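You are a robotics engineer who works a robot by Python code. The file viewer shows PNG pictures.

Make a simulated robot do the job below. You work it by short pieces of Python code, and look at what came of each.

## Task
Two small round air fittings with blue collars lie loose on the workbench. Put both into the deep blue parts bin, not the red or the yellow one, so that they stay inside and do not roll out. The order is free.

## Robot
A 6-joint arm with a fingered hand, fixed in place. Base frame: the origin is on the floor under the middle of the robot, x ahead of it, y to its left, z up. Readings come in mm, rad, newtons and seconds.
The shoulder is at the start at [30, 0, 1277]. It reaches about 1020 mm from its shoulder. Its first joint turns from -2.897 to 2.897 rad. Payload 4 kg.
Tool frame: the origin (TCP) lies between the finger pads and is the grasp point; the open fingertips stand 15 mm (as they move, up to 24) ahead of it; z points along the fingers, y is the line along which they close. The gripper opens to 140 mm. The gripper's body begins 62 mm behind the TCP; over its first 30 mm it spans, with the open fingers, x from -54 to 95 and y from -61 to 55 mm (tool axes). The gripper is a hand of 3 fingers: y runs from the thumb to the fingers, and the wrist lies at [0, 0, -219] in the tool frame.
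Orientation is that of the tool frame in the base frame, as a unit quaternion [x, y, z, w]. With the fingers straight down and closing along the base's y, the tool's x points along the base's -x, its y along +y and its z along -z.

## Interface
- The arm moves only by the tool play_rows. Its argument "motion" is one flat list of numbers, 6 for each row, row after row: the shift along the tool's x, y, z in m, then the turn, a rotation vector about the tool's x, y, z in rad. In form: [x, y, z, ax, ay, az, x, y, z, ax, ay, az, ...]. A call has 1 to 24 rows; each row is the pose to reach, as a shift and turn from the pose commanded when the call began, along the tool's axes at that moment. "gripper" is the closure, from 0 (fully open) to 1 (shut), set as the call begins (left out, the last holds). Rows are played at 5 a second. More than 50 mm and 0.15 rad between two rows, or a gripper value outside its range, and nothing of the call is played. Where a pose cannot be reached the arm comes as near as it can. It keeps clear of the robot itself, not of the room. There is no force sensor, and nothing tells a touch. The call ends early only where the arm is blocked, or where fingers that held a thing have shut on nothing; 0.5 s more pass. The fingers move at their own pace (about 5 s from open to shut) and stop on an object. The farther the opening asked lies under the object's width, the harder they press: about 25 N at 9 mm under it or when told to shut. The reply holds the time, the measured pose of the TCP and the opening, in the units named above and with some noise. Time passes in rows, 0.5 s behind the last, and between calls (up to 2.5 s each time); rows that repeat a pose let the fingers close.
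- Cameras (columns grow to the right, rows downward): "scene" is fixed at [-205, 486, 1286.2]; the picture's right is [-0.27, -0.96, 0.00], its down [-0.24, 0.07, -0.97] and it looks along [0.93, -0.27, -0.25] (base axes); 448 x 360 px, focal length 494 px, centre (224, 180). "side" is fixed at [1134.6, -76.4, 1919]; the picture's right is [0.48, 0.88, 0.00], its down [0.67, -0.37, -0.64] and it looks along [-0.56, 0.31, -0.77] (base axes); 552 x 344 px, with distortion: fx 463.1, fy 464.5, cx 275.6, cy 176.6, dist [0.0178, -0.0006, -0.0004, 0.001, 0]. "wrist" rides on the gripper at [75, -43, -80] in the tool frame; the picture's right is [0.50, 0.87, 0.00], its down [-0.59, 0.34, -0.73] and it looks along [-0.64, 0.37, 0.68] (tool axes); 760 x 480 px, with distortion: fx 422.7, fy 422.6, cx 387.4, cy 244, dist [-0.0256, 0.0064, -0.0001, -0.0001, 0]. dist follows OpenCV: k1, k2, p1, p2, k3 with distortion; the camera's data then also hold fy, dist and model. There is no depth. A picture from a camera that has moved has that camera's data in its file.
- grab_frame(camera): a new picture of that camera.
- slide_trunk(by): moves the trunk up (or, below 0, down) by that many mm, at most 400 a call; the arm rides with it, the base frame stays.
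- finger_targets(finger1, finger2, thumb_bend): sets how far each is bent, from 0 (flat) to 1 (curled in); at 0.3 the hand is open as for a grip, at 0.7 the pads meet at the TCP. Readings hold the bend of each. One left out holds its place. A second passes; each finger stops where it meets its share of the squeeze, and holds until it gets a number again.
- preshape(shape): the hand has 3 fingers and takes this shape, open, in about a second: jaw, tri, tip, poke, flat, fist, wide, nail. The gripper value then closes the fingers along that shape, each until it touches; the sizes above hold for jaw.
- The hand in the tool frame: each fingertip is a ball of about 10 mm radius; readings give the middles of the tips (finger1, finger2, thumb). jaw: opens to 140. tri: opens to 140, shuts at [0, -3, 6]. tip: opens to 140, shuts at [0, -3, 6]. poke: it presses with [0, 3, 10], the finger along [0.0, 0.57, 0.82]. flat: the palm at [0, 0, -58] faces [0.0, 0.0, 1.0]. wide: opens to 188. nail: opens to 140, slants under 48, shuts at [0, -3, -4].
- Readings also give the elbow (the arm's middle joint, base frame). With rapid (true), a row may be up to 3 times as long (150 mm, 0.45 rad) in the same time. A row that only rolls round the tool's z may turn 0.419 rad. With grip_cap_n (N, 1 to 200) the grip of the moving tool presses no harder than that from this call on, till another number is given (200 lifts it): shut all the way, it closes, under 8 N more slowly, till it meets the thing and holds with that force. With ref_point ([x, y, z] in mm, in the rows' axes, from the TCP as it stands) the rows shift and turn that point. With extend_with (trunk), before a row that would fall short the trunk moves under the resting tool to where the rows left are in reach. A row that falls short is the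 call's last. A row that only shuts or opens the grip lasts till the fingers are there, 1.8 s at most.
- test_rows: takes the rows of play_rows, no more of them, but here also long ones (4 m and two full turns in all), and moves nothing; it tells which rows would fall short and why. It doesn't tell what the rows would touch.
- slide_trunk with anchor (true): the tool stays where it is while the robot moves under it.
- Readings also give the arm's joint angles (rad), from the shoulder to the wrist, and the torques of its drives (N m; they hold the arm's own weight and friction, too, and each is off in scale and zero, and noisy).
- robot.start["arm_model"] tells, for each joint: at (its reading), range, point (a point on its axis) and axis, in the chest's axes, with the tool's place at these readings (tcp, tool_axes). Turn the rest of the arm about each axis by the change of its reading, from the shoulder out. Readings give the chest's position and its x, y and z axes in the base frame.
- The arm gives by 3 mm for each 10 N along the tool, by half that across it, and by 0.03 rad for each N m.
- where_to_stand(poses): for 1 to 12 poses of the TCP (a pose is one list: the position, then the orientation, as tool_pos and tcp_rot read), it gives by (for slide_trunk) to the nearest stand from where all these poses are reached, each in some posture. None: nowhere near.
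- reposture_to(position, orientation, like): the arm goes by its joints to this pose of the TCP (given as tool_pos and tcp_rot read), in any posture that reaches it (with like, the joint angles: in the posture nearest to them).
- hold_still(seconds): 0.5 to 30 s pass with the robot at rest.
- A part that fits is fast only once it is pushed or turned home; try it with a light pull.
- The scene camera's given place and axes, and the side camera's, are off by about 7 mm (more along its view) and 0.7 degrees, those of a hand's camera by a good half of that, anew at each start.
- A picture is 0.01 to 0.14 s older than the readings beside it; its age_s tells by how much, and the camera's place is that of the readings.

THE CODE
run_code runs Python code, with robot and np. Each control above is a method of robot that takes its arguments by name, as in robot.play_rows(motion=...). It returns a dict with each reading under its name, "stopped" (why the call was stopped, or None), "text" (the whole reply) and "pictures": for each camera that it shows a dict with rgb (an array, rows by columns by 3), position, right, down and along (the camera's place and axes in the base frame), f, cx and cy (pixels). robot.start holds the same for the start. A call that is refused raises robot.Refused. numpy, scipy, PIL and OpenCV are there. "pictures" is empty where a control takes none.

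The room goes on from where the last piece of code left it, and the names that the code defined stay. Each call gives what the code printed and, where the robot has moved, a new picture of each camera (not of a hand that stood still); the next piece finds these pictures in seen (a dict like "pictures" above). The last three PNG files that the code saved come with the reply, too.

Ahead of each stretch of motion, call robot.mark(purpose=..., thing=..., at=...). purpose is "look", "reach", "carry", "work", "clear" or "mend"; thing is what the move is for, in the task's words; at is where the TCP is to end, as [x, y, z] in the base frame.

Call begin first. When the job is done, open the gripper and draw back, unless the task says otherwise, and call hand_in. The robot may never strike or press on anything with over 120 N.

Request:
begin()

```text
The code runs in /workdir/runs/start0.
clock: 0.0
tool_pos: [439.3, 37.4, 1243.0]
tcp_rot: [0.0, 1.0, 0.0, 0.0]
width: 140.1
shape: jaw
bend: [0.3, 0.3, 0.3]
fingertips: [[70.6, 40.0, 6.2], [-70.0, 39.9, 5.5], [-0.2, -79.1, 5.8]]
joint angles: [-0.093, 0.072, 0.0, 2.124, 0.0, 1.571, -1.478]
joint torques: [-0.23, -10.6, -0.15, -10.12, 0.02, 0.04, -0.06]
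elbow: [54.9, -1.7, 1639.1]
trunk travel left (down, up): [-276.0, 314.0]
chest position: [0.5, -0.0, 1276.7]
chest axes: [[1.0, -0.0002, -0.0002], [0.0002, 1.0, -0.0001], [0.0002, 0.0001, 1.0]]
at 0 s; pictures: scene, wrist, side
```

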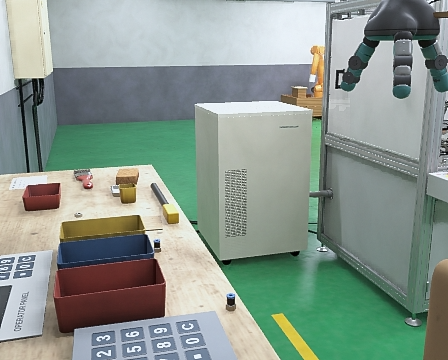

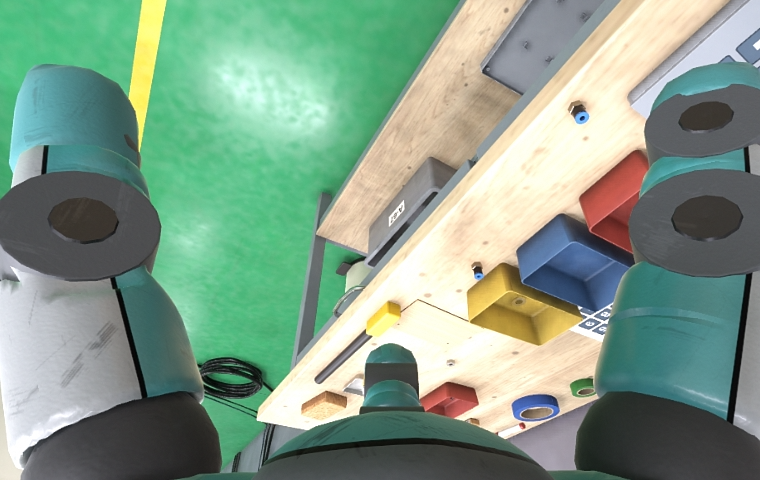

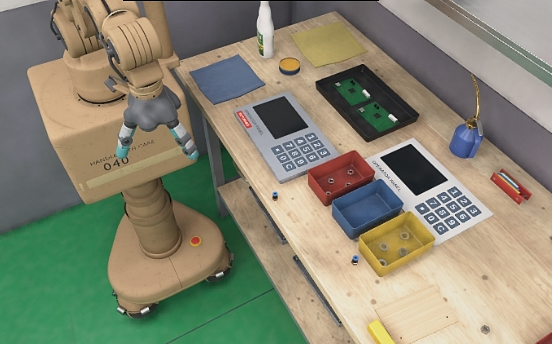

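```python
from PIL import Image
import cv2
print({k:v for k,v in robot.start.items() if k not in('pictures','text')})
P=robot.start['pictures']
for k,v in P.items(): print(k,{a:b for a,b in v.items() if a!='rgb'})
def crop(p,box,s,name):
    im=Image.fromarray(np.asarray(p['rgb']).astype(np.uint8)).crop(box)
    im=im.resize((im.width*s,im.height*s),Image.BICUBIC); im.save(name)
crop(P['side'],(250,130,450,290),5,'a.png')
crop(P['scene'],(40,200,260,340),5,'b.png')
crop(P['wrist'],(440,80,660,350),4,'c.png')
```

```text
{'stopped': None, 'clock': 0.0, 'tool_pos': [439.3, 37.4, 1243.0], 'tcp_rot': [0.0, 1.0, 0.0, 0.0], 'width': 140.1, 'shape': 'jaw', 'bend': [0.3, 0.3, 0.3], 'fingertips': [[70.6, 40.0, 6.2], [-70.0, 39.9, 5.5], [-0.2, -79.1, 5.8]], 'joint angles': [-0.093, 0.072, 0.0, 2.124, 0.0, 1.571, -1.478], 'joint torques': [-0.23, -10.6, -0.15, -10.12, 0.02, 0.04, -0.06], 'elbow': [54.9, -1.7, 1639.1], 'trunk travel left (down, up)': [-276.0, 314.0], 'chest position': [0.5, -0.0, 1276.7], 'chest axes': [[1.0, -0.0002, -0.0002], [0.0002, 1.0, -0.0001], [0.0002, 0.0001, 1.0]], 'arm_model': {'at': [-0.09215, 0.07156, 0.0, 2.12372, -0.00017, 1.5708, -1.47847], 'range': [[-2.86234, 2.86234], [-0.90757, 1.46608], [0.0, 0.0], [0.48869, 2.9147], [-2.86234, 2.86234], [-2.00713, 2.00713], [-3.00197, 3.00197]], 'point': [[29.8, -0.1, -165.4], [29.8, -0.1, 0.3], [37.6, 0.6, 109.2], [55.6, 2.3, 363.3], [340.4, 28.6, 186.9], [440.0, 37.8, 186.9], [440.0, 37.8, 121.9]], 'axis': [[0.0002, 0.0001, -1.0], [0.0, 0.0, 0.0], [0.0, 0.0, 0.0], [0.0, 0.0, 0.0], [0.9958, 0.092, 0.0002], [-0.092, 0.9958, 0.0], [0.0002, 0.0, -1.0]], 'slides': [False, False, False, False, False, False, False], 'tcp': [440.0, 37.8, -32.1], 'tool_axes': [[-1.0, 0.0003, -0.0002], [0.0003, 1.0, 0.0], [0.0002, 0.0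, -1.0]]}}
scene {'position': array([-205. ,  486. , 1286.2]), 'right': array([-0.2746, -0.9616,  0.    ]), 'down': array([-0.2357,  0.0673, -0.9695]), 'along': array([ 0.9322, -0.2662, -0.2452]), 'f': 494.5, 'cx': 224.0, 'cy': 180.0, 'age_s': 0.119}
wrist {'position': array([ 364.3,   -6.6, 1323.4]), 'right': array([-0.5006,  0.8657, -0.0017]), 'down': array([0.5867, 0.3407, 0.7346]), 'along': array([ 0.6365,  0.3668, -0.6784]), 'f': 422.7, 'cx': 387.4, 'cy': 244.0, 'fy': 422.6, 'dist': array([-0.0256,  0.0064, -0.0001, -0.0001,  0.    ]), 'model': 'radial', 'age_s': 0.11}
side {'position': array([1134.6,  -76.4, 1919. ]), 'right': array([0.4834, 0.8754, 0.    ]), 'down': array([ 0.6721, -0.3711, -0.6407]), 'along': array([-0.5609,  0.3097, -0.7678]), 'f': 463.1, 'cx': 275.6, 'cy': 176.6, 'fy': 464.5, 'dist': array([ 0.0178, -0.0006, -0.0004,  0.001 ,  0.    ]), 'model': 'radial', 'age_s': 0.129}
at 0 s; pictures: a.png, b.png, c.png
```

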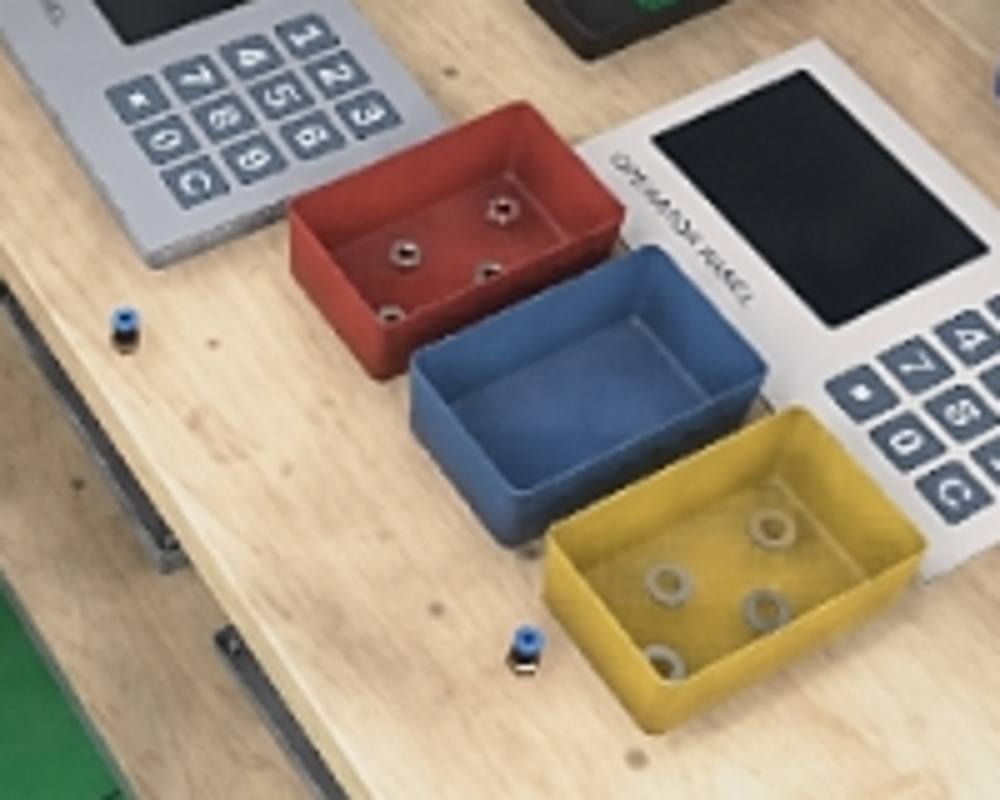

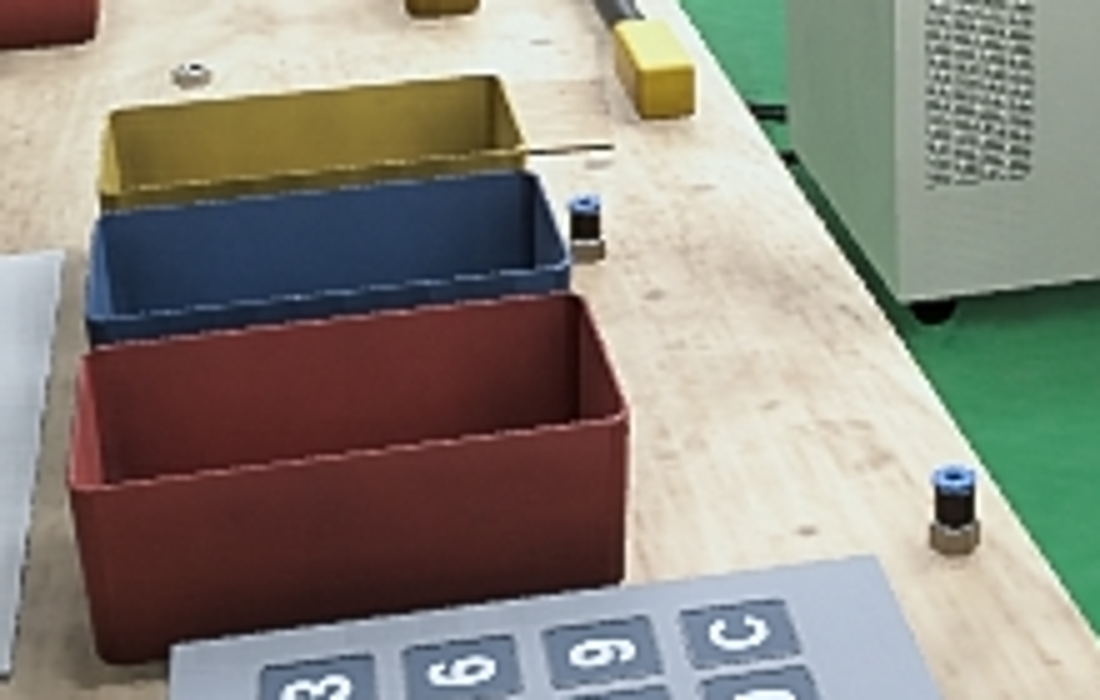

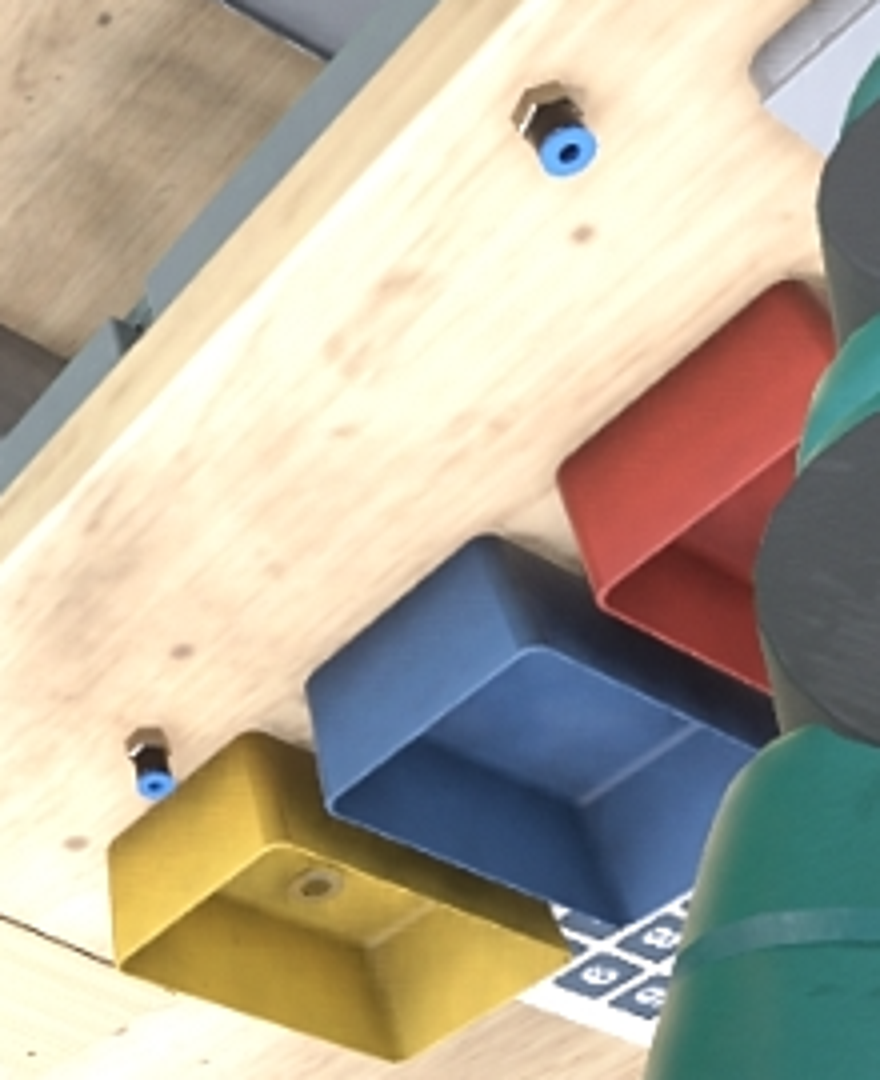

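```python
def ray(p,uv):
    K=np.array([[p['f'],0,p['cx']],[0,p.get('fy',p['f']),p['cy']],[0,0,1]])
    d=np.array(p.get('dist',np.zeros(5)),float)
    n=cv2.undistortPoints(np.array([[uv]],float),K,d)[0,0]
    v=n[0]*p['right']+n[1]*p['down']+p['along']
    return np.array(p['position'],float),v/np.linalg.norm(v)
def proj(p,X):
    K=np.array([[p['f'],0,p['cx']],[0,p.get('fy',p['f']),p['cy']],[0,0,1]])
    d=np.array(p.get('dist',np.zeros(5)),float)
    R=np.array([p['right'],p['down'],p['along']])
    Xc=(np.atleast_2d(X)-p['position'])@R.T
    return cv2.projectPoints(Xc.astype(float),np.zeros(3),np.zeros(3),K,d)[0][:,0].squeeze()
def tri(obs):
    A=np.zeros((3,3));b=np.zeros(3)
    for p,uv in obs:
        o,v=ray(p,uv);M=np.eye(3)-np.outer(v,v);A+=M;b+=M@o
    X=np.linalg.solve(A,b)
    return X,[np.round(proj(p,X)-uv,1) for p,uv in obs]
def onz(p,uv,z):
    o,v=ray(p,uv);return o+v*(z-o[2])/v[2]
sd=lambda x,y:(P['side'],np.array([250+x/5-.5,130+y/5-.5]))
sc=lambda x,y:(P['scene'],np.array([40+x/5-.5,200+y/5-.5]))
wr=lambda x,y:(P['wrist'],np.array([440+x/4-.5,80+y/4-.5]))
pts={'A top':[sd(125,319),sc(954,476),wr(568,151)],
'B top':[sd(527,637),sc(585,203),wr(154,784)],
'blue near-left':[sd(412,362),sc(568,265),wr(530,648)],
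'blue near-right':[sd(516,496),sc(533,171),wr(329,811)],
'blue far-left':[sd(650,243),sc(88,321)],
'blue far-right':[sd(768,370),sc(97,214),wr(625,928)],
'yel near-left':[sd(546,538),sc(524,150),wr(277,846)],
'yel near-right':[sd(660,686),sc(497,75),wr(118,967)],
'yel far-left':[sd(797,405),sc(100,198),wr(570,957)],
'yel far-right':[sd(926,545),sc(110,111),wr(398,1061)],
'red near-right':[sd(385,329),sc(577,293),wr(601,603)],
'red near-left':[sd(290,207),sc(628,414)],
'knot1':[sd(213,344),sc(807,530),wr(583,234)],
'knot2':[sd(436,609),sc(655,294),wr(181,651)],
}
for k,o in pts.items():
    X,e=tri(o);print(k,X.round(1),e)
```

```text
A top [462.8 287.5 928.4] [array([-1.2,  1.2]), array([-1.4, -0.6]), array([3. , 0.3])]
B top [727.3 363.2 928.1] [array([-1.8,  1.5]), array([-1.4, -0.5]), array([1.9, 0.8])]
blue near-left [581.8 389.4 962.7] [array([-1.5,  1.4]), array([-1.7, -0.7]), array([2.1, 0.5])]
blue near-right [674.5 389.6 963.9] [array([-1.4,  1. ]), array([-1.7, -0.9]), array([ 0.9, -0.2])]
blue far-left [576.3 544.8 963.8] [array([-1.3,  0.8]), array([-2.4, -1. ])]
blue far-right [674.6 544.8 962.9] [array([-1.6,  1.7]), array([-1.7, -0.7]), array([1.9, 1. ])]
yel near-left [700.7 389.4 962.7] [array([-1.3,  0.9]), array([-1.5, -0.7]), array([ 0.8, -0. ])]
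yel near-right [791.8 388.8 963.7] [array([-1.1,  0.8]), array([-1.1, -0.5]), array([0.6, 0.1])]
yel far-left [699.1 544.5 961.2] [array([-1.4,  2.1]), array([-1.5, -1.3]), array([2.4, 0.3])]
yel far-right [793.5 544.2 962.4] [array([-1.8,  2. ]), array([-1.6, -0.7]), array([1.8, 1. ])]
red near-right [556.4 390.1 963.1] [array([-1.2,  0.9]), array([-1.9, -0.8]), array([ 1. , -0.1])]
red near-left [460.8 389.9 963.9] [array([-1.5,  0.5]), array([-2.8, -0.7])]
knot1 [485.2 329.6 904.9] [array([-1.4,  1.2]), array([-1.7, -0.7]), array([2.6, 0.2])]
knot2 [682.4 343.4 904.9] [array([-1.7,  1.3]), array([-1.5, -0.5]), array([1.8, 0.7])]
at 0 s; pictures: none, as the robot has not moved
```

```python
crop(P['scene'],(330,0,448,110),8,'a.png')
crop(P['side'],(100,70,210,180),8,'b.png')
from scipy.optimize import least_squares
from scipy.spatial.transform import Rotation as Rot
def adj(p,d):
    q=dict(p);R=Rot.from_rotvec(d[3:]).as_matrix()
    q['position']=p['position']+d[:3]
    for k in('right','down','along'):q[k]=R@p[k]
    return q
names=['side','scene','wrist'];idn={id(P[n]):i for i,n in enumerate(names)}
keys=list(pts);X0=np.array([tri(pts[k])[0] for k in keys])
def res(x):
    D=x[:18].reshape(3,6);X=x[18:].reshape(-1,3)
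    C=[adj(P[n],D[i]) for i,n in enumerate(names)]
    r=[]
    for k,Xi in zip(keys,X):
        for p,uv in pts[k]: r+=list((proj(C[idn[id(p)]],Xi)-uv)/(0.3 if('top' in k or 'knot' in k) else 0.7))
    for i,s in enumerate([1,1,.55]): r+=list(D[i,:3]/(5*s))+list(D[i,3:]/(0.008*s))
    return np.array(r)
s=least_squares(res,np.r_[np.zeros(18),X0.ravel()],x_scale=np.r_[([1]*3+[.001]*3)*3,np.ones(X0.size)])
print(s.cost,s.x[:18].reshape(3,6).round(4))
for k,X in zip(keys,s.x[18:].reshape(-1,3)):print(k,X.round(1))
cov=np.linalg.inv(s.jac.T@s.jac);print(np.sqrt(np.diag(cov))[18:24])
```

```text
9.172315557183818 [[-6.0420e-01 -4.9140e-01  1.1650e-01 -6.2000e-03 -2.5000e-03 -1.4000e-03]
 [-1.6030e-01  6.8590e-01  1.9897e+00  1.9000e-03  1.6000e-03  8.0000e-04]
 [ 2.3120e-01 -5.8800e-02 -6.3700e-01  3.0000e-04 -3.0000e-04  8.0000e-04]]
A top [464.7 286.1 926.2]
B top [729.3 362.1 925.7]
blue near-left [583.5 388.3 960.7]
blue near-right [676.  388.9 962.3]
blue far-left [579.5 543.3 960.7]
blue far-right [676.2 544.  960.6]
yel near-left [702.1 388.8 961.1]
yel near-right [793.4 388.2 961.9]
yel far-left [701.3 543.8 958.7]
yel far-right [795.3 543.4 960. ]
red near-right [557.5 389.3 961.7]
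red near-left [464.6 387.3 961. ]
knot1 [487.  328.3 902.6]
knot2 [684.3 342.2 902.6]
[2.79169261 3.20849679 3.81156795 3.29598224 3.5073467  4.07885762]
at 0 s; pictures: a.png, b.png
```

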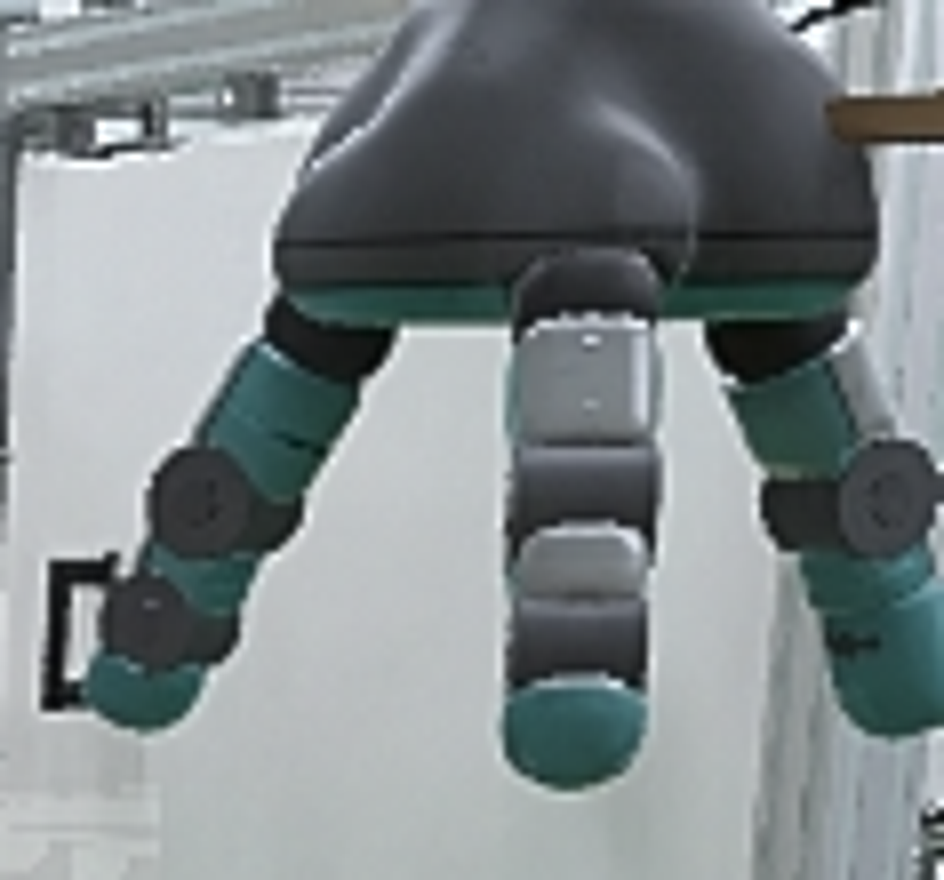

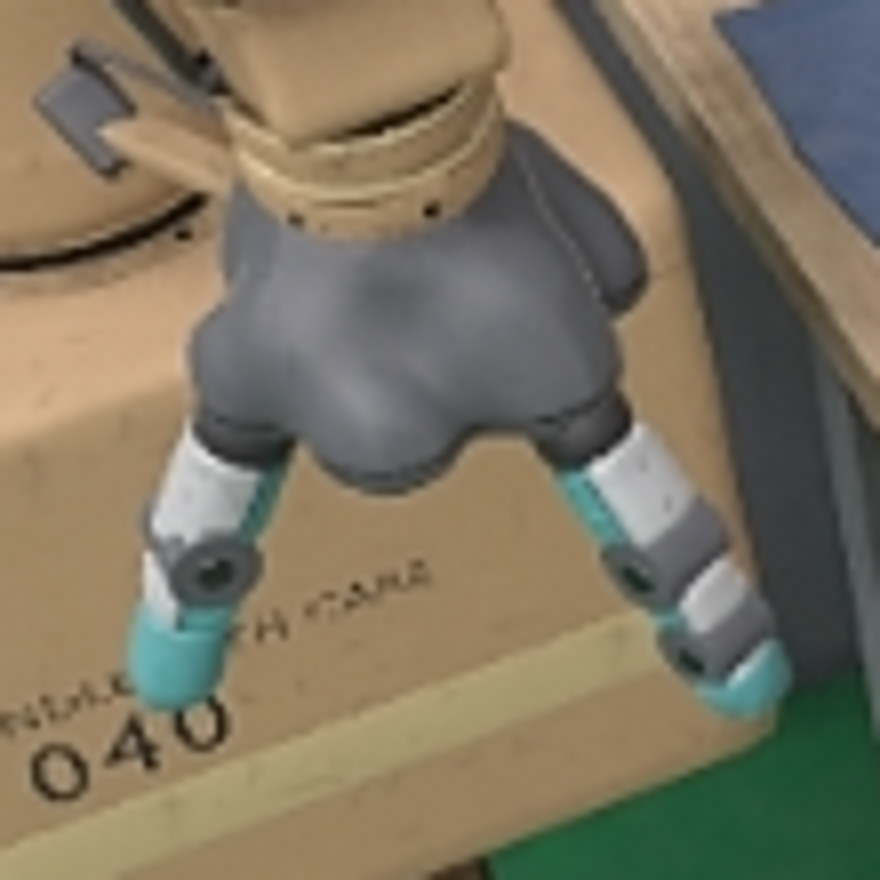

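```python
R0=Rot.from_quat([0,1,0,0])
def ori(tilt=0,yaw=0,tilty=0):
    # tilt>0: wrist leans to -y ; tilty>0: wrist leans to -x
    return Rot.from_euler('y',-tilty,degrees=True)*Rot.from_euler('x',tilt,degrees=True)*Rot.from_euler('z',yaw,degrees=True)*R0
print(ori(20).apply([0,0,-219]),ori(0,0,20).apply([0,0,-219]))
def ws(*ps):
    r=robot.where_to_stand(poses=[list(map(float,p))+list(map(float,o.as_quat())) for p,o in ps]);print(r['text'])
ws(([465,286,927],ori()))
ws(([629,455,932],ori()),([629,455,1010],ori()))
ws(([629,440,932],ori(10)),([629,440,1010],ori(10)))
ws(([729,362,927],ori()))
ws(([729,362,927],ori(15)),([729,345,1010],ori(15)))
ws(([729,362,927],ori(22)),([729,335,1010],ori(22)))
C={n:adj(P[n],s.x[:18].reshape(3,6)[i]) for i,n in enumerate(names)}
print('panel corner',tri([(C['side'],sd(150,258)[1]),(C['scene'],sc(872,556)[1]),(C['wrist'],wr(762,103)[1])]))
for uv in [(0,570),(520,0)]: print('edge',onz(C['wrist'],wr(*uv)[1],902))
```

```text
[  0.         -74.90241139 205.79268395] [-74.90241139   0.         205.79268395]
by: 0.0
by: -100.0
by: -100.0
by: None
by: None
by: -100.0
panel corner (array([430.61019764, 321.08435767, 922.10142218]), [array([ 0.2, -0.3]), array([0.3, 0.2]), array([-0.6,  0. ])])
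edge [683.99673729 261.36054187 902.        ]
edge [446.61685929 258.53570435 902.        ]
at 0 s; pictures: scene, wrist, side
```

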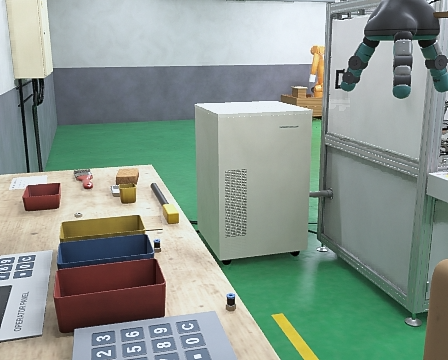

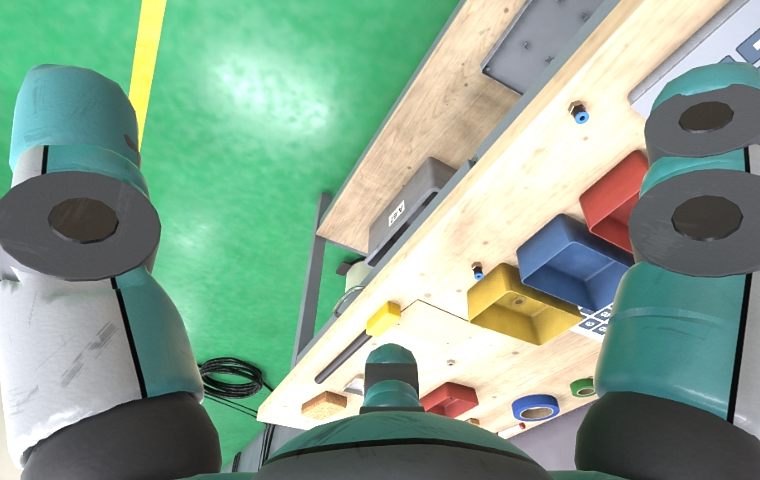

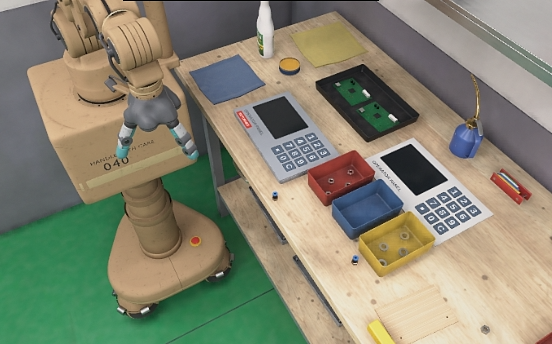

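```python
from scipy.interpolate import CubicSpline
from scipy.spatial.transform import Slerp
last=robot.start
def show(r):
    global last; last=r
    print({k:r[k] for k in('stopped','clock','tool_pos','tcp_rot','width','bend','fingertips','joint angles','joint torques') if k in r})
def torows(p0,r0,poses):
    m=[]
    for p,r in poses: m+=list(r0.inv().apply(np.array(p)-p0)/1000)+list((r0.inv()*r).as_rotvec())
    return [float(x) for x in m]
def bez(ctrl,n,ease=True):
    ctrl=np.array(ctrl,float)
    t=np.linspace(0,1,400)[:,None];Q=[c[None]*np.ones_like(t) for c in ctrl]
    while len(Q)>1:Q=[a*(1-t)+b*t for a,b in zip(Q,Q[1:])]
    Q=Q[0];L=np.r_[0,np.cumsum(np.linalg.norm(np.diff(Q,axis=0),axis=1))]
    u=np.arange(1,n+1)/n
    if ease:u=0.25*u+0.75*(3*u**2-2*u**3)
    return np.array([np.interp(u*L[-1],L,Q[:,i]) for i in range(3)]).T,u
robot.mark(purpose='reach',thing='near air fitting with blue collar',at=[465,286,928])
r=robot.slide_trunk(by=-100);show(r)
cp=np.array(r['tool_pos']);cr=Rot.from_quat(r['tcp_rot'])
ps,u=bez([cp,[455,200,1110],[465,286,1060],[465,286,975]],17)
sl=Slerp([0,1],Rot.concatenate([cr,ori()]))
m=torows(cp,cr,[(p,sl(min(x,1))) for p,x in zip(ps,u)])
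print(robot.test_rows(motion=m)['text'])
r=robot.play_rows(motion=m,gripper=0.74);show(r)
cp=ps[-1];cr=ori()
```

```text
{'stopped': None, 'clock': 1.8, 'tool_pos': [440.7, 38.0, 1143.4], 'tcp_rot': [0.0, 1.0, 0.0, 0.0], 'width': 140.1, 'bend': [0.3, 0.3, 0.3], 'fingertips': [[70.6, 40.0, 6.2], [-70.0, 39.9, 5.5], [-0.2, -79.1, 5.8]], 'joint angles': [-0.091, 0.072, 0.0, 2.122, 0.0, 1.571, -1.48], 'joint torques': [-0.15, -10.62, -0.69, -10.02, 0.04, -0.1, -0.01]}
every row is in reach
fingertips at the last pose, as now bent (base frame): [[395.0, 326.0, 970.0], [535.0, 326.0, 970.0], [465.0, 206.0, 970.0]]
{'stopped': None, 'clock': 5.7, 'tool_pos': [464.1, 285.0, 975.8], 'tcp_rot': [0.0, 1.0, 0.0, 0.0], 'width': 36.1, 'bend': [0.6, 0.6, 0.59], 'fingertips': [[24.4, 13.3, 6.2], [-23.9, 14.5, 5.5], [0.3, -29.5, 4.6]], 'joint angles': [-0.583, 0.651, 0.0, 2.506, 0.0, 1.571, -0.988], 'joint torques': [-0.13, -19.74, -0.36, -7.71, 0.0, -0.02, -0.04]}
at 6 s; pictures: scene, wrist, side
```

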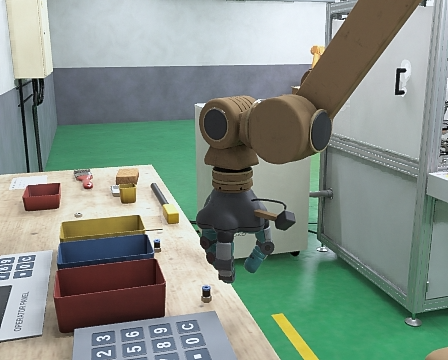

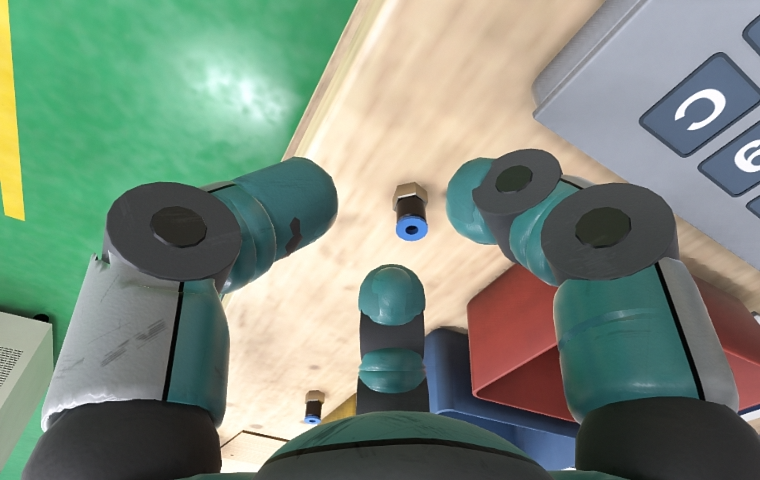

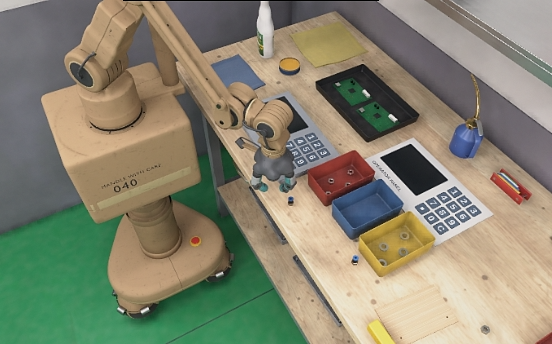

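```python
S1=dict(seen)
G={c:robot.grab_frame(camera=c) for c in names}
show(G['wrist'])
S1b={c:G[c]['pictures'][c] for c in names}
def blue(p,uv,rad):
    im=np.asarray(p['rgb']).astype(float);x0,y0=int(uv[0]-rad),int(uv[1]-rad)
    w=im[y0:y0+2*rad,x0:x0+2*rad]
    mk=((w[...,2]-w[...,0]>55)&(w[...,2]>110)).astype(np.uint8)
    cs,_=cv2.findContours(mk,cv2.RETR_EXTERNAL,cv2.CHAIN_APPROX_NONE)
    c=max(cs,key=len);M=cv2.moments(cv2.convexHull(c))
    return np.array([x0+M['m10']/M['m00'],y0+M['m01']/M['m00']]),cv2.boundingRect(c)[2:]
for S in(S1,S1b):print(blue(S['wrist'],(411,228),30),blue(S['wrist'],(312,419),14),blue(S['side'],(291,198),6))
crop(S1b['wrist'],(360,160,460,260),8,'a.png')
crop(S1b['scene'],(180,180,310,310),8,'b.png')
crop(S1b['side'],(235,135,325,225),10,'c.png')
```

```text
{'stopped': None}
Traceback (most recent call last):
  File "code6", line 13, in <module>
    for S in(S1,S1b):print(blue(S['wrist'],(411,228),30),blue(S['wrist'],(312,419),14),blue(S['side'],(291,198),6))
                                                                                       ~~~~^^^^^^^^^^^^^^^^^^^^^^^
  File "code6", line 12, in blue
    return np.array([x0+M['m10']/M['m00'],y0+M['m01']/M['m00']]),cv2.boundingRect(c)[2:]
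                        ~~~~~~~~^~~~~~~~~
ZeroDivisionError: float division by zero
at 6 s; pictures: none, as the robot has not moved
```

```python
for S in(S1,S1b):print(blue(S['wrist'],(411,228),30),blue(S['wrist'],(312,419),14),S['wrist']['position'],S['wrist']['along'])
crop(S1b['wrist'],(360,160,460,260),8,'a.png')
crop(S1b['scene'],(180,180,310,310),8,'b.png')
crop(S1b['side'],(235,135,325,225),10,'c.png')
print(G['wrist']['text'])
```

```text
(array([411.29769921, 228.16329966]), (32, 25)) (array([311.6097561 , 419.60365854]), (15, 8)) [ 389.4  241.9 1055. ] [ 0.6371  0.3662 -0.6783]
(array([411.2078853 , 228.09263854]), (32, 25)) (array([311.68115942, 419.51552795]), (15, 8)) [ 389.4  241.9 1055. ] [ 0.6371  0.3662 -0.6783]
taken
at 6 s; pictures: a.png, b.png, c.png
```

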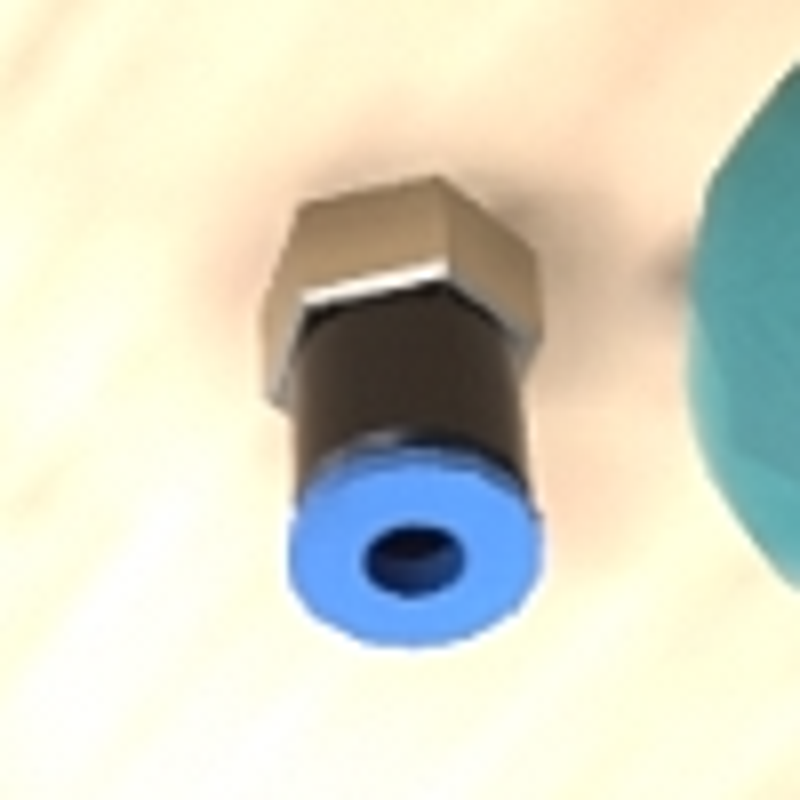

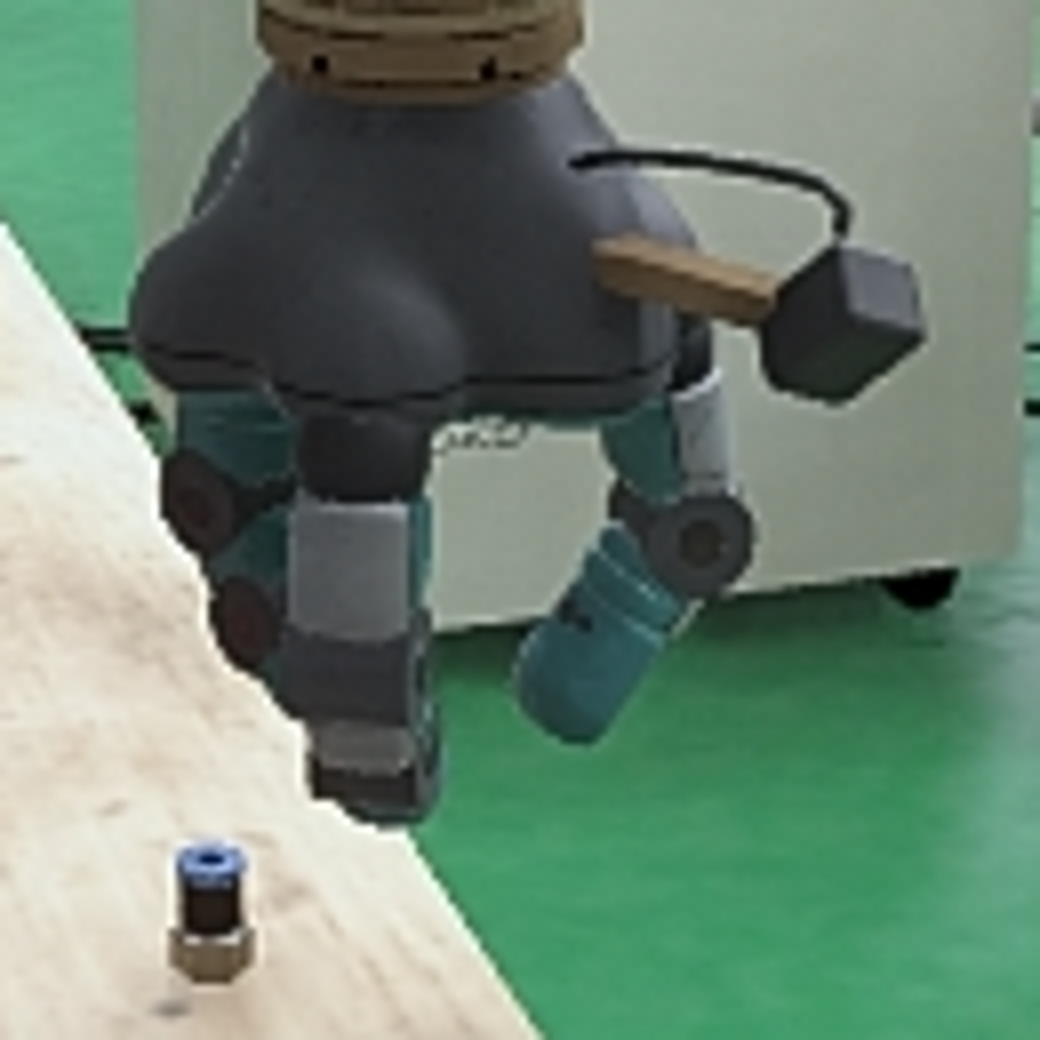

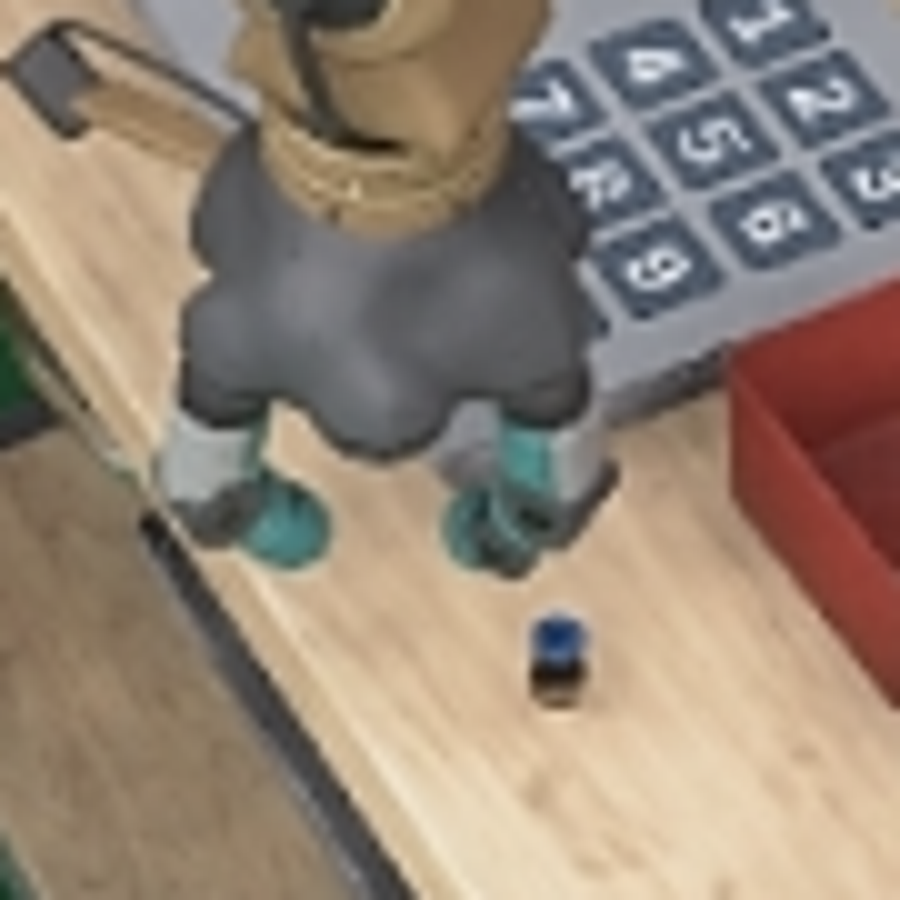

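```python
def adjc(p,d):
    q=dict(p);B=np.array([p['right'],p['down'],p['along']]).T
    q['position']=p['position']+B@d[:3]
    B2=B@Rot.from_rotvec(d[3:]).as_matrix()
    q['right'],q['down'],q['along']=B2.T
    return q
OBS={k:[(names[idn[id(p)]],p,uv,(0.3 if('top' in k or 'knot' in k) else 0.7)*(1.6 if p is P['wrist'] else 1)) for p,uv in v] for k,v in pts.items()}
def cu(box,s_,x,y):return np.array([box[0]+x/s_-.5,box[1]+y/s_-.5])
OBS['A2 top']=[('wrist',S1b['wrist'],cu((360,160),8,415,560),1.0),('scene',S1b['scene'],cu((180,180),8,212,858),.3),('side',S1b['side'],cu((235,135),10,558,636),.3)]
OBS['B top'].append(('wrist',S1b['wrist'],np.array([311.6,420.0]),1.0))
OBS['red near-right'].append(('wrist',S1b['wrist'],np.array([473.,394.]),3.0))
def BA():
    global D,XX
    keys=list(OBS);X0=np.array([tri([(p,uv) for n,p,uv,sg in OBS[k]])[0] for k in keys])
    def res(x):
        Dd=dict(zip(names,x[:18].reshape(3,6)));X=x[18:].reshape(-1,3);r=[]
        for k,Xi in zip(keys,X):
            for n,p,uv,sg in OBS[k]: r+=list((proj(adjc(p,Dd[n]),Xi)-uv)/sg)
        for n,s_ in zip(names,[1,1,.55]): r+=list(Dd[n][:3]/(5*s_))+list(Dd[n][3:]/(0.008*s_))
        return np.array(r)
    s=least_squares(res,np.r_[np.zeros(18),X0.ravel()],x_scale=np.r_[([1]*3+[.001]*3)*3,np.ones(X0.size)])
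    D=dict(zip(names,s.x[:18].reshape(3,6)));XX=dict(zip(keys,s.x[18:].reshape(-1,3)))
    sdv=np.sqrt(np.diag(np.linalg.inv(s.jac.T@s.jac)))[18:].reshape(-1,3)
    print(s.cost,{k:v.round(4) for k,v in D.items()})
    for k,e in zip(keys,sdv):print(k,XX[k].round(1),e.round(1))
np.set_printoptions(suppress=True)
BA()
W=adjc(S1b['wrist'],D['wrist'])
tp=np.array([464.1,285.0,975.8]);Rt=R0
im=np.asarray(S1b['wrist']['rgb']).astype(np.uint8).copy()
for t in r['fingertips']:
    X=tp+Rt.apply(t)
    for Wc,col in((W,(255,0,0)),(S1b['wrist'],(255,255,0))):
        uv=proj(Wc,X);d=(X-Wc['position'])@Wc['along']
        cv2.circle(im,tuple(np.round(uv).astype(int)),int(10*422/d),col,1)
Image.fromarray(im).crop((200,100,600,400)).resize((1200,900)).save('a.png')
A=XX['A2 top'];print('collar dia',32*((A-W['position'])@W['along'])/422.7)
# hex corner bottom/top
print(onz(W,cu((360,160),8,440,177),902),onz(W,cu((360,160),8,447,262),910))
for nm,uvw,uvs in(('thumb knuckle',(179,227),(703,544)),):
    X,e=tri([(W,np.array(uvw,float)),(adjc(S1b['scene'],D['scene']),cu((180,180),8,*uvs))]);print(nm,Rt.inv().apply(X-tp),e)
```

```text
11.473266353029159 {'side': array([-0.1668,  0.2029,  0.7065, -0.0047, -0.002 ,  0.0028]), 'scene': array([ 0.5686, -0.0436, -2.7735, -0.0024, -0.0036,  0.0021]), 'wrist': array([-0.5048,  0.5203,  0.5854,  0.0033,  0.0033, -0.    ])}
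A top [463.6 287.6 924.3] [2.7 2.6 2.7]
B top [728.5 364.3 924. ] [3.  2.7 2.9]
blue near-left [582.6 390.  958.9] [3.  2.7 2.9]
blue near-right [675.5 390.4 960. ] [3.1 2.8 3. ]
blue far-left [578.5 545.2 959. ] [3.5 2.9 3.1]
blue far-right [675.4 546.1 959. ] [3.3 3.  3.1]
yel near-left [701.8 390.3 958.8] [3.2 2.9 3.1]
yel near-right [793.2 389.8 959.6] [3.3 3.  3.2]
yel far-left [699.9 546.1 956.8] [3.3 3.  3.2]
yel far-right [794.5 545.8 958.4] [3.4 3.2 3.3]
red near-right [556.8 390.8 959.9] [2.9 2.7 2.8]
red near-left [463.4 388.7 959.1] [3.3 2.7 2.9]
knot1 [485.9 329.8 900.6] [2.8 2.6 2.8]
knot2 [683.7 344.1 900.5] [3.  2.8 3. ]
A2 top [498.7 317.2 924.6] [2.8 2.5 2.7]
collar dia 14.014519002799979
[490.06464633 314.22244247 902.        ] [489.71065034 314.0291814  910.        ]
thumb knuckle [ 14.07614063 -50.05091916 -27.59127263] [array([ -6.1, -12.6]), array([-1.2, -0.9])]
at 6 s; pictures: a.png
```

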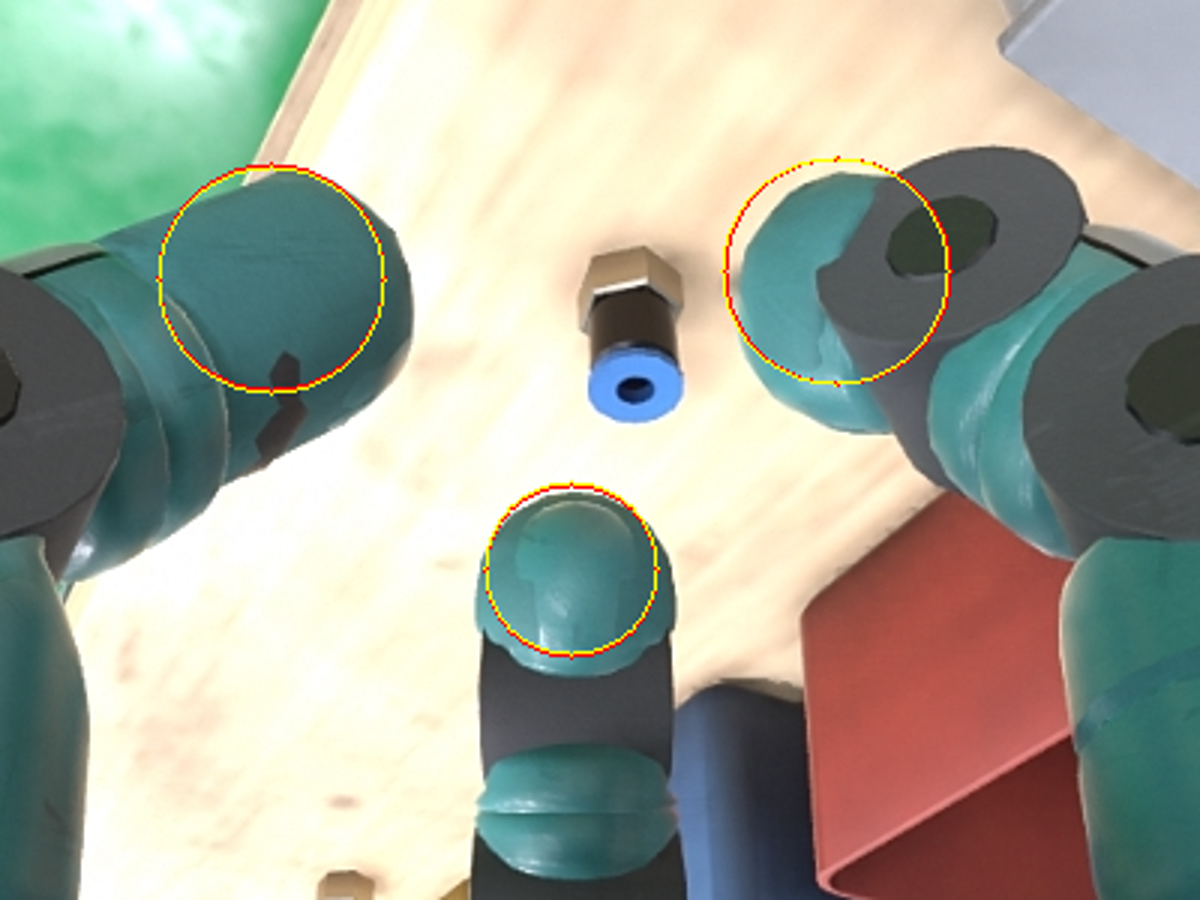

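```python
def go(ctrl,n,r1=None,rot_span=(0,1),extra=0,**kw):
    global cp,cr
    r1=cr if r1 is None else r1
    ps,u=bez([cp]+list(ctrl),n)
    sl=Slerp([0,1],Rot.concatenate([cr,r1]))
    poses=[(p,sl(float(np.clip((x-rot_span[0])/(rot_span[1]-rot_span[0]),0,1)))) for p,x in zip(ps,u)]
    poses+=[poses[-1]]*extra
    m=torows(cp,cr,poses)
    t=robot.test_rows(motion=m)['text']
    if 'every row is in reach' not in t: print(t);raise RuntimeError('reach')
    r=robot.play_rows(motion=m,**kw);show(r)
    cp=ps[-1];cr=r1
    return r
cp=np.array([464.4,285.2,975.2])
robot.mark(purpose='reach',thing='near air fitting with blue collar',at=[498.7,317.2,922])
r=go([[495,314,972],[498.7,317.2,962],[498.7,317.2,922.5]],8)
```

```text
{'stopped': None, 'clock': 7.7, 'tool_pos': [499.0, 319.9, 922.0], 'tcp_rot': [0.0, 1.0, 0.0, 0.0], 'width': 36.1, 'bend': [0.6, 0.6, 0.59], 'fingertips': [[24.4, 13.3, 6.2], [-24.6, 13.7, 6.2], [0.3, -29.5, 4.6]], 'joint angles': [-0.595, 0.85, 0.0, 2.527, 0.0, 1.571, -0.974], 'joint torques': [-0.25, -21.65, -0.49, -7.27, 0.03, 0.07, -0.01]}
at 8 s; pictures: scene, wrist, side
```

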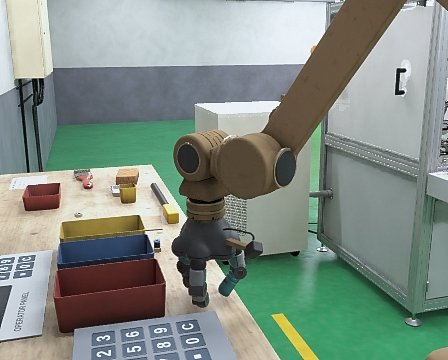

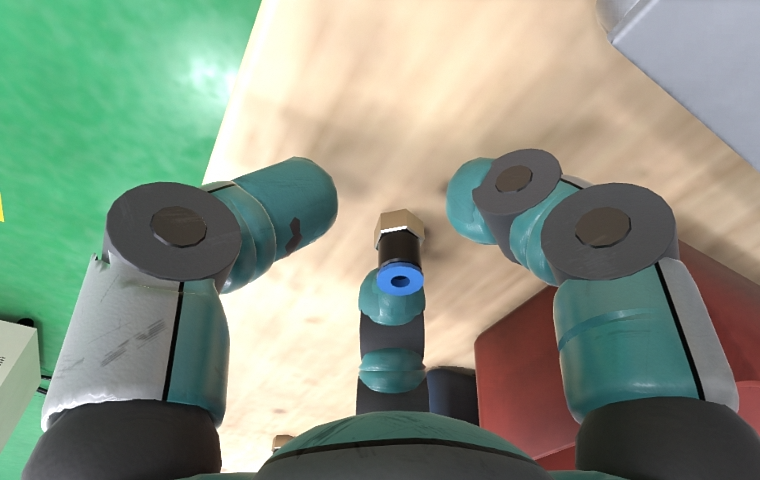

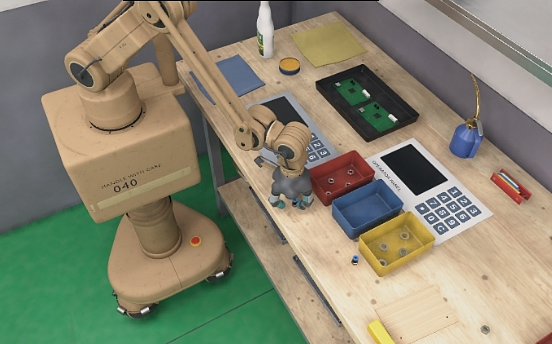

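```python
S2=dict(seen);w=S2['wrist'];print(w['position'],w['along'],w['right'])
uv,bb=blue(w,(400,278),34);print(uv,bb)
crop(w,(350,200,450,310),8,'a.png')
def toolpose(w):
    Bt=np.array([P['wrist'][k] for k in('right','down','along')]).T; Bt=R0.inv().as_matrix()@Bt
    B=np.array([w[k] for k in('right','down','along')]).T
    R=Rot.from_matrix(B@np.linalg.inv(Bt));return w['position']-R.apply([75,-43.3,-80]),R
print(toolpose(w)[0],toolpose(S1b['wrist'])[0],toolpose(P['wrist'])[0])
W=adjc(w,D['wrist'])
print(onz(W,uv+[0,1.5],924.6), bb[0]*((A-W['position'])@W['along'])/422.7)
```

```text
[ 424.7  274.  1003.1] [ 0.6361  0.3673 -0.6786] [-0.4996  0.8663  0.0006]
[392.9963862  287.56084531] (58, 50)
[499.64550741 317.35959808 923.08121362] [464.46593921 285.12506299 975.02132346] [ 439.3   36.7 1243.4]
[515.29533546 328.20833963 924.6       ] 15.864003739843266
at 8 s; pictures: a.png
```

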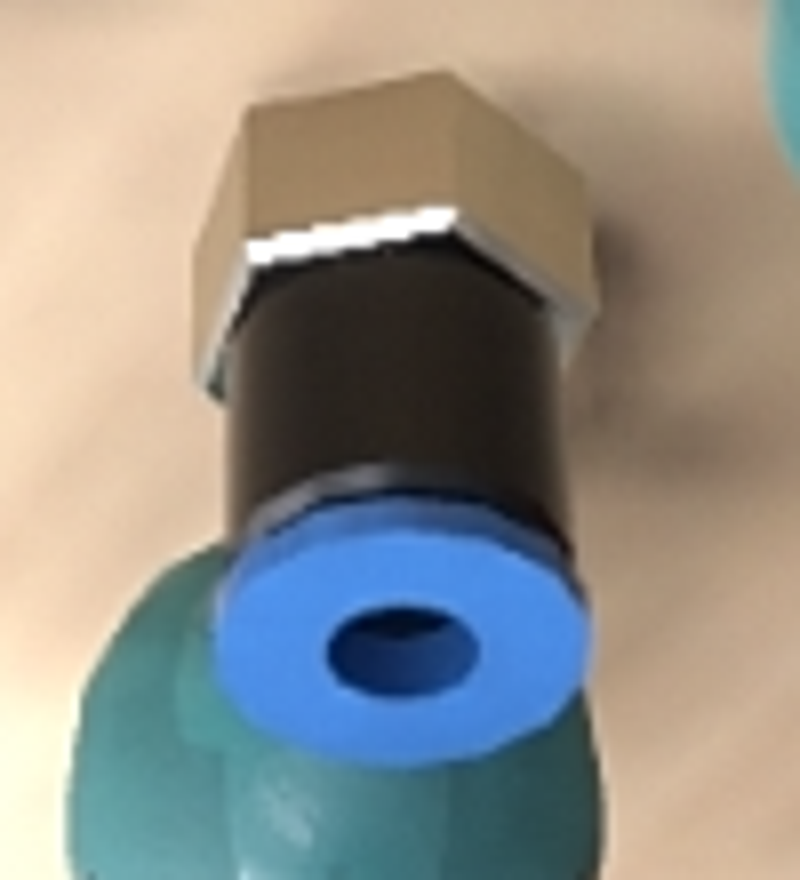

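```python
uv=cu((350,200),8,403,651)
print(onz(W,uv,924.6), 47*((A-W['position'])@W['along'])/422.7)
OBS['A2 top'].append(('wrist',w,uv,2.0))
OBS['A2 hex foot']=[('wrist',w,cu((350,200),8,447,70),2.0),('wrist',S1b['wrist'],cu((360,160),8,440,176),1.5)]
BA()
```

```text
[510.74579339 327.91713159 924.6       ] 12.855313375390233
172.4674284164414 {'side': array([ 0.7607, -0.5792, -2.129 , -0.0046, -0.0003, -0.0035]), 'scene': array([ 0.8418, -0.7035, -3.6303,  0.001 , -0.0072,  0.005 ]), 'wrist': array([-0.539 , -0.3824,  1.1369, -0.0081,  0.006 , -0.0024])}
A top [466.2 289.9 926.7] [2.7 2.6 2.7]
B top [731.1 367.6 927.7] [3.  2.7 2.9]
blue near-left [584.7 392.8 962.3] [3.  2.7 2.9]
blue near-right [677.7 393.6 964. ] [3.1 2.8 3. ]
blue far-left [579.9 548.3 962.9] [3.5 2.9 3.1]
blue far-right [676.9 549.5 963.6] [3.3 3.  3.1]
yel near-left [704.  393.6 962.9] [3.2 2.9 3. ]
yel near-right [795.5 393.4 964.3] [3.3 3.  3.2]
yel far-left [701.5 549.5 961.6] [3.3 3.  3.2]
yel far-right [796.2 549.5 963.6] [3.4 3.2 3.3]
red near-right [558.8 393.6 962.5] [2.9 2.7 2.8]
red near-left [465.4 391.2 962.1] [3.3 2.7 2.9]
knot1 [488.5 332.4 903.3] [2.8 2.6 2.8]
knot2 [686.3 347.4 904.4] [3.  2.7 2.9]
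A2 top [500.8 320.  927.9] [2.8 2.5 2.7]
A2 hex foot [-55012175.3 -38997561.1  78326409.7] [4.36851998e+12 3.09679604e+12 6.21977702e+12]
at 8 s; pictures: none, as the robot has not moved
```

```python
OBS['A2 top'].pop();OBS.pop('A2 hex foot')
import io,contextlib
with contextlib.redirect_stdout(io.StringIO()):BA()
print([S['wrist']['age_s'] for S in(S1,S1b,S2)])
r=robot.hold_still(seconds=1.0);show(r)
S3={c:robot.grab_frame(camera=c)['pictures'][c] for c in names}
def pair(a,b,box,s_,name):
    ims=[Image.fromarray(np.asarray(p['rgb']).astype(np.uint8)).crop(box) for p in(a,b)]
    o=Image.new('RGB',(ims[0].width*2,ims[0].height));o.paste(ims[0],(0,0));o.paste(ims[1],(ims[0].width,0))
    o.resize((o.width*s_,o.height*s_),Image.BICUBIC).save(name)
pair(S2['wrist'],S3['wrist'],(350,190,450,330),6,'a.png')
pair(S1b['side'],S3['side'],(260,170,325,225),10,'b.png')
pair(S1b['scene'],S3['scene'],(175,260,245,320),9,'c.png')
```

```text
[0.138, 0.138, 0.138]
{'stopped': None, 'clock': 8.7, 'tool_pos': [498.8, 319.9, 922.2], 'tcp_rot': [0.0, 1.0, 0.0, 0.0], 'width': 36.1, 'bend': [0.6, 0.6, 0.59], 'fingertips': [[24.4, 13.3, 6.2], [-24.6, 13.7, 6.2], [0.3, -29.5, 4.6]], 'joint angles': [-0.595, 0.85, 0.0, 2.527, 0.0, 1.571, -0.974], 'joint torques': [0.26, -22.0, -0.19, -7.72, 0.03, 0.06, 0.0]}
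at 9 s; pictures: scene, wrist, side, a.png, b.png, c.png
```

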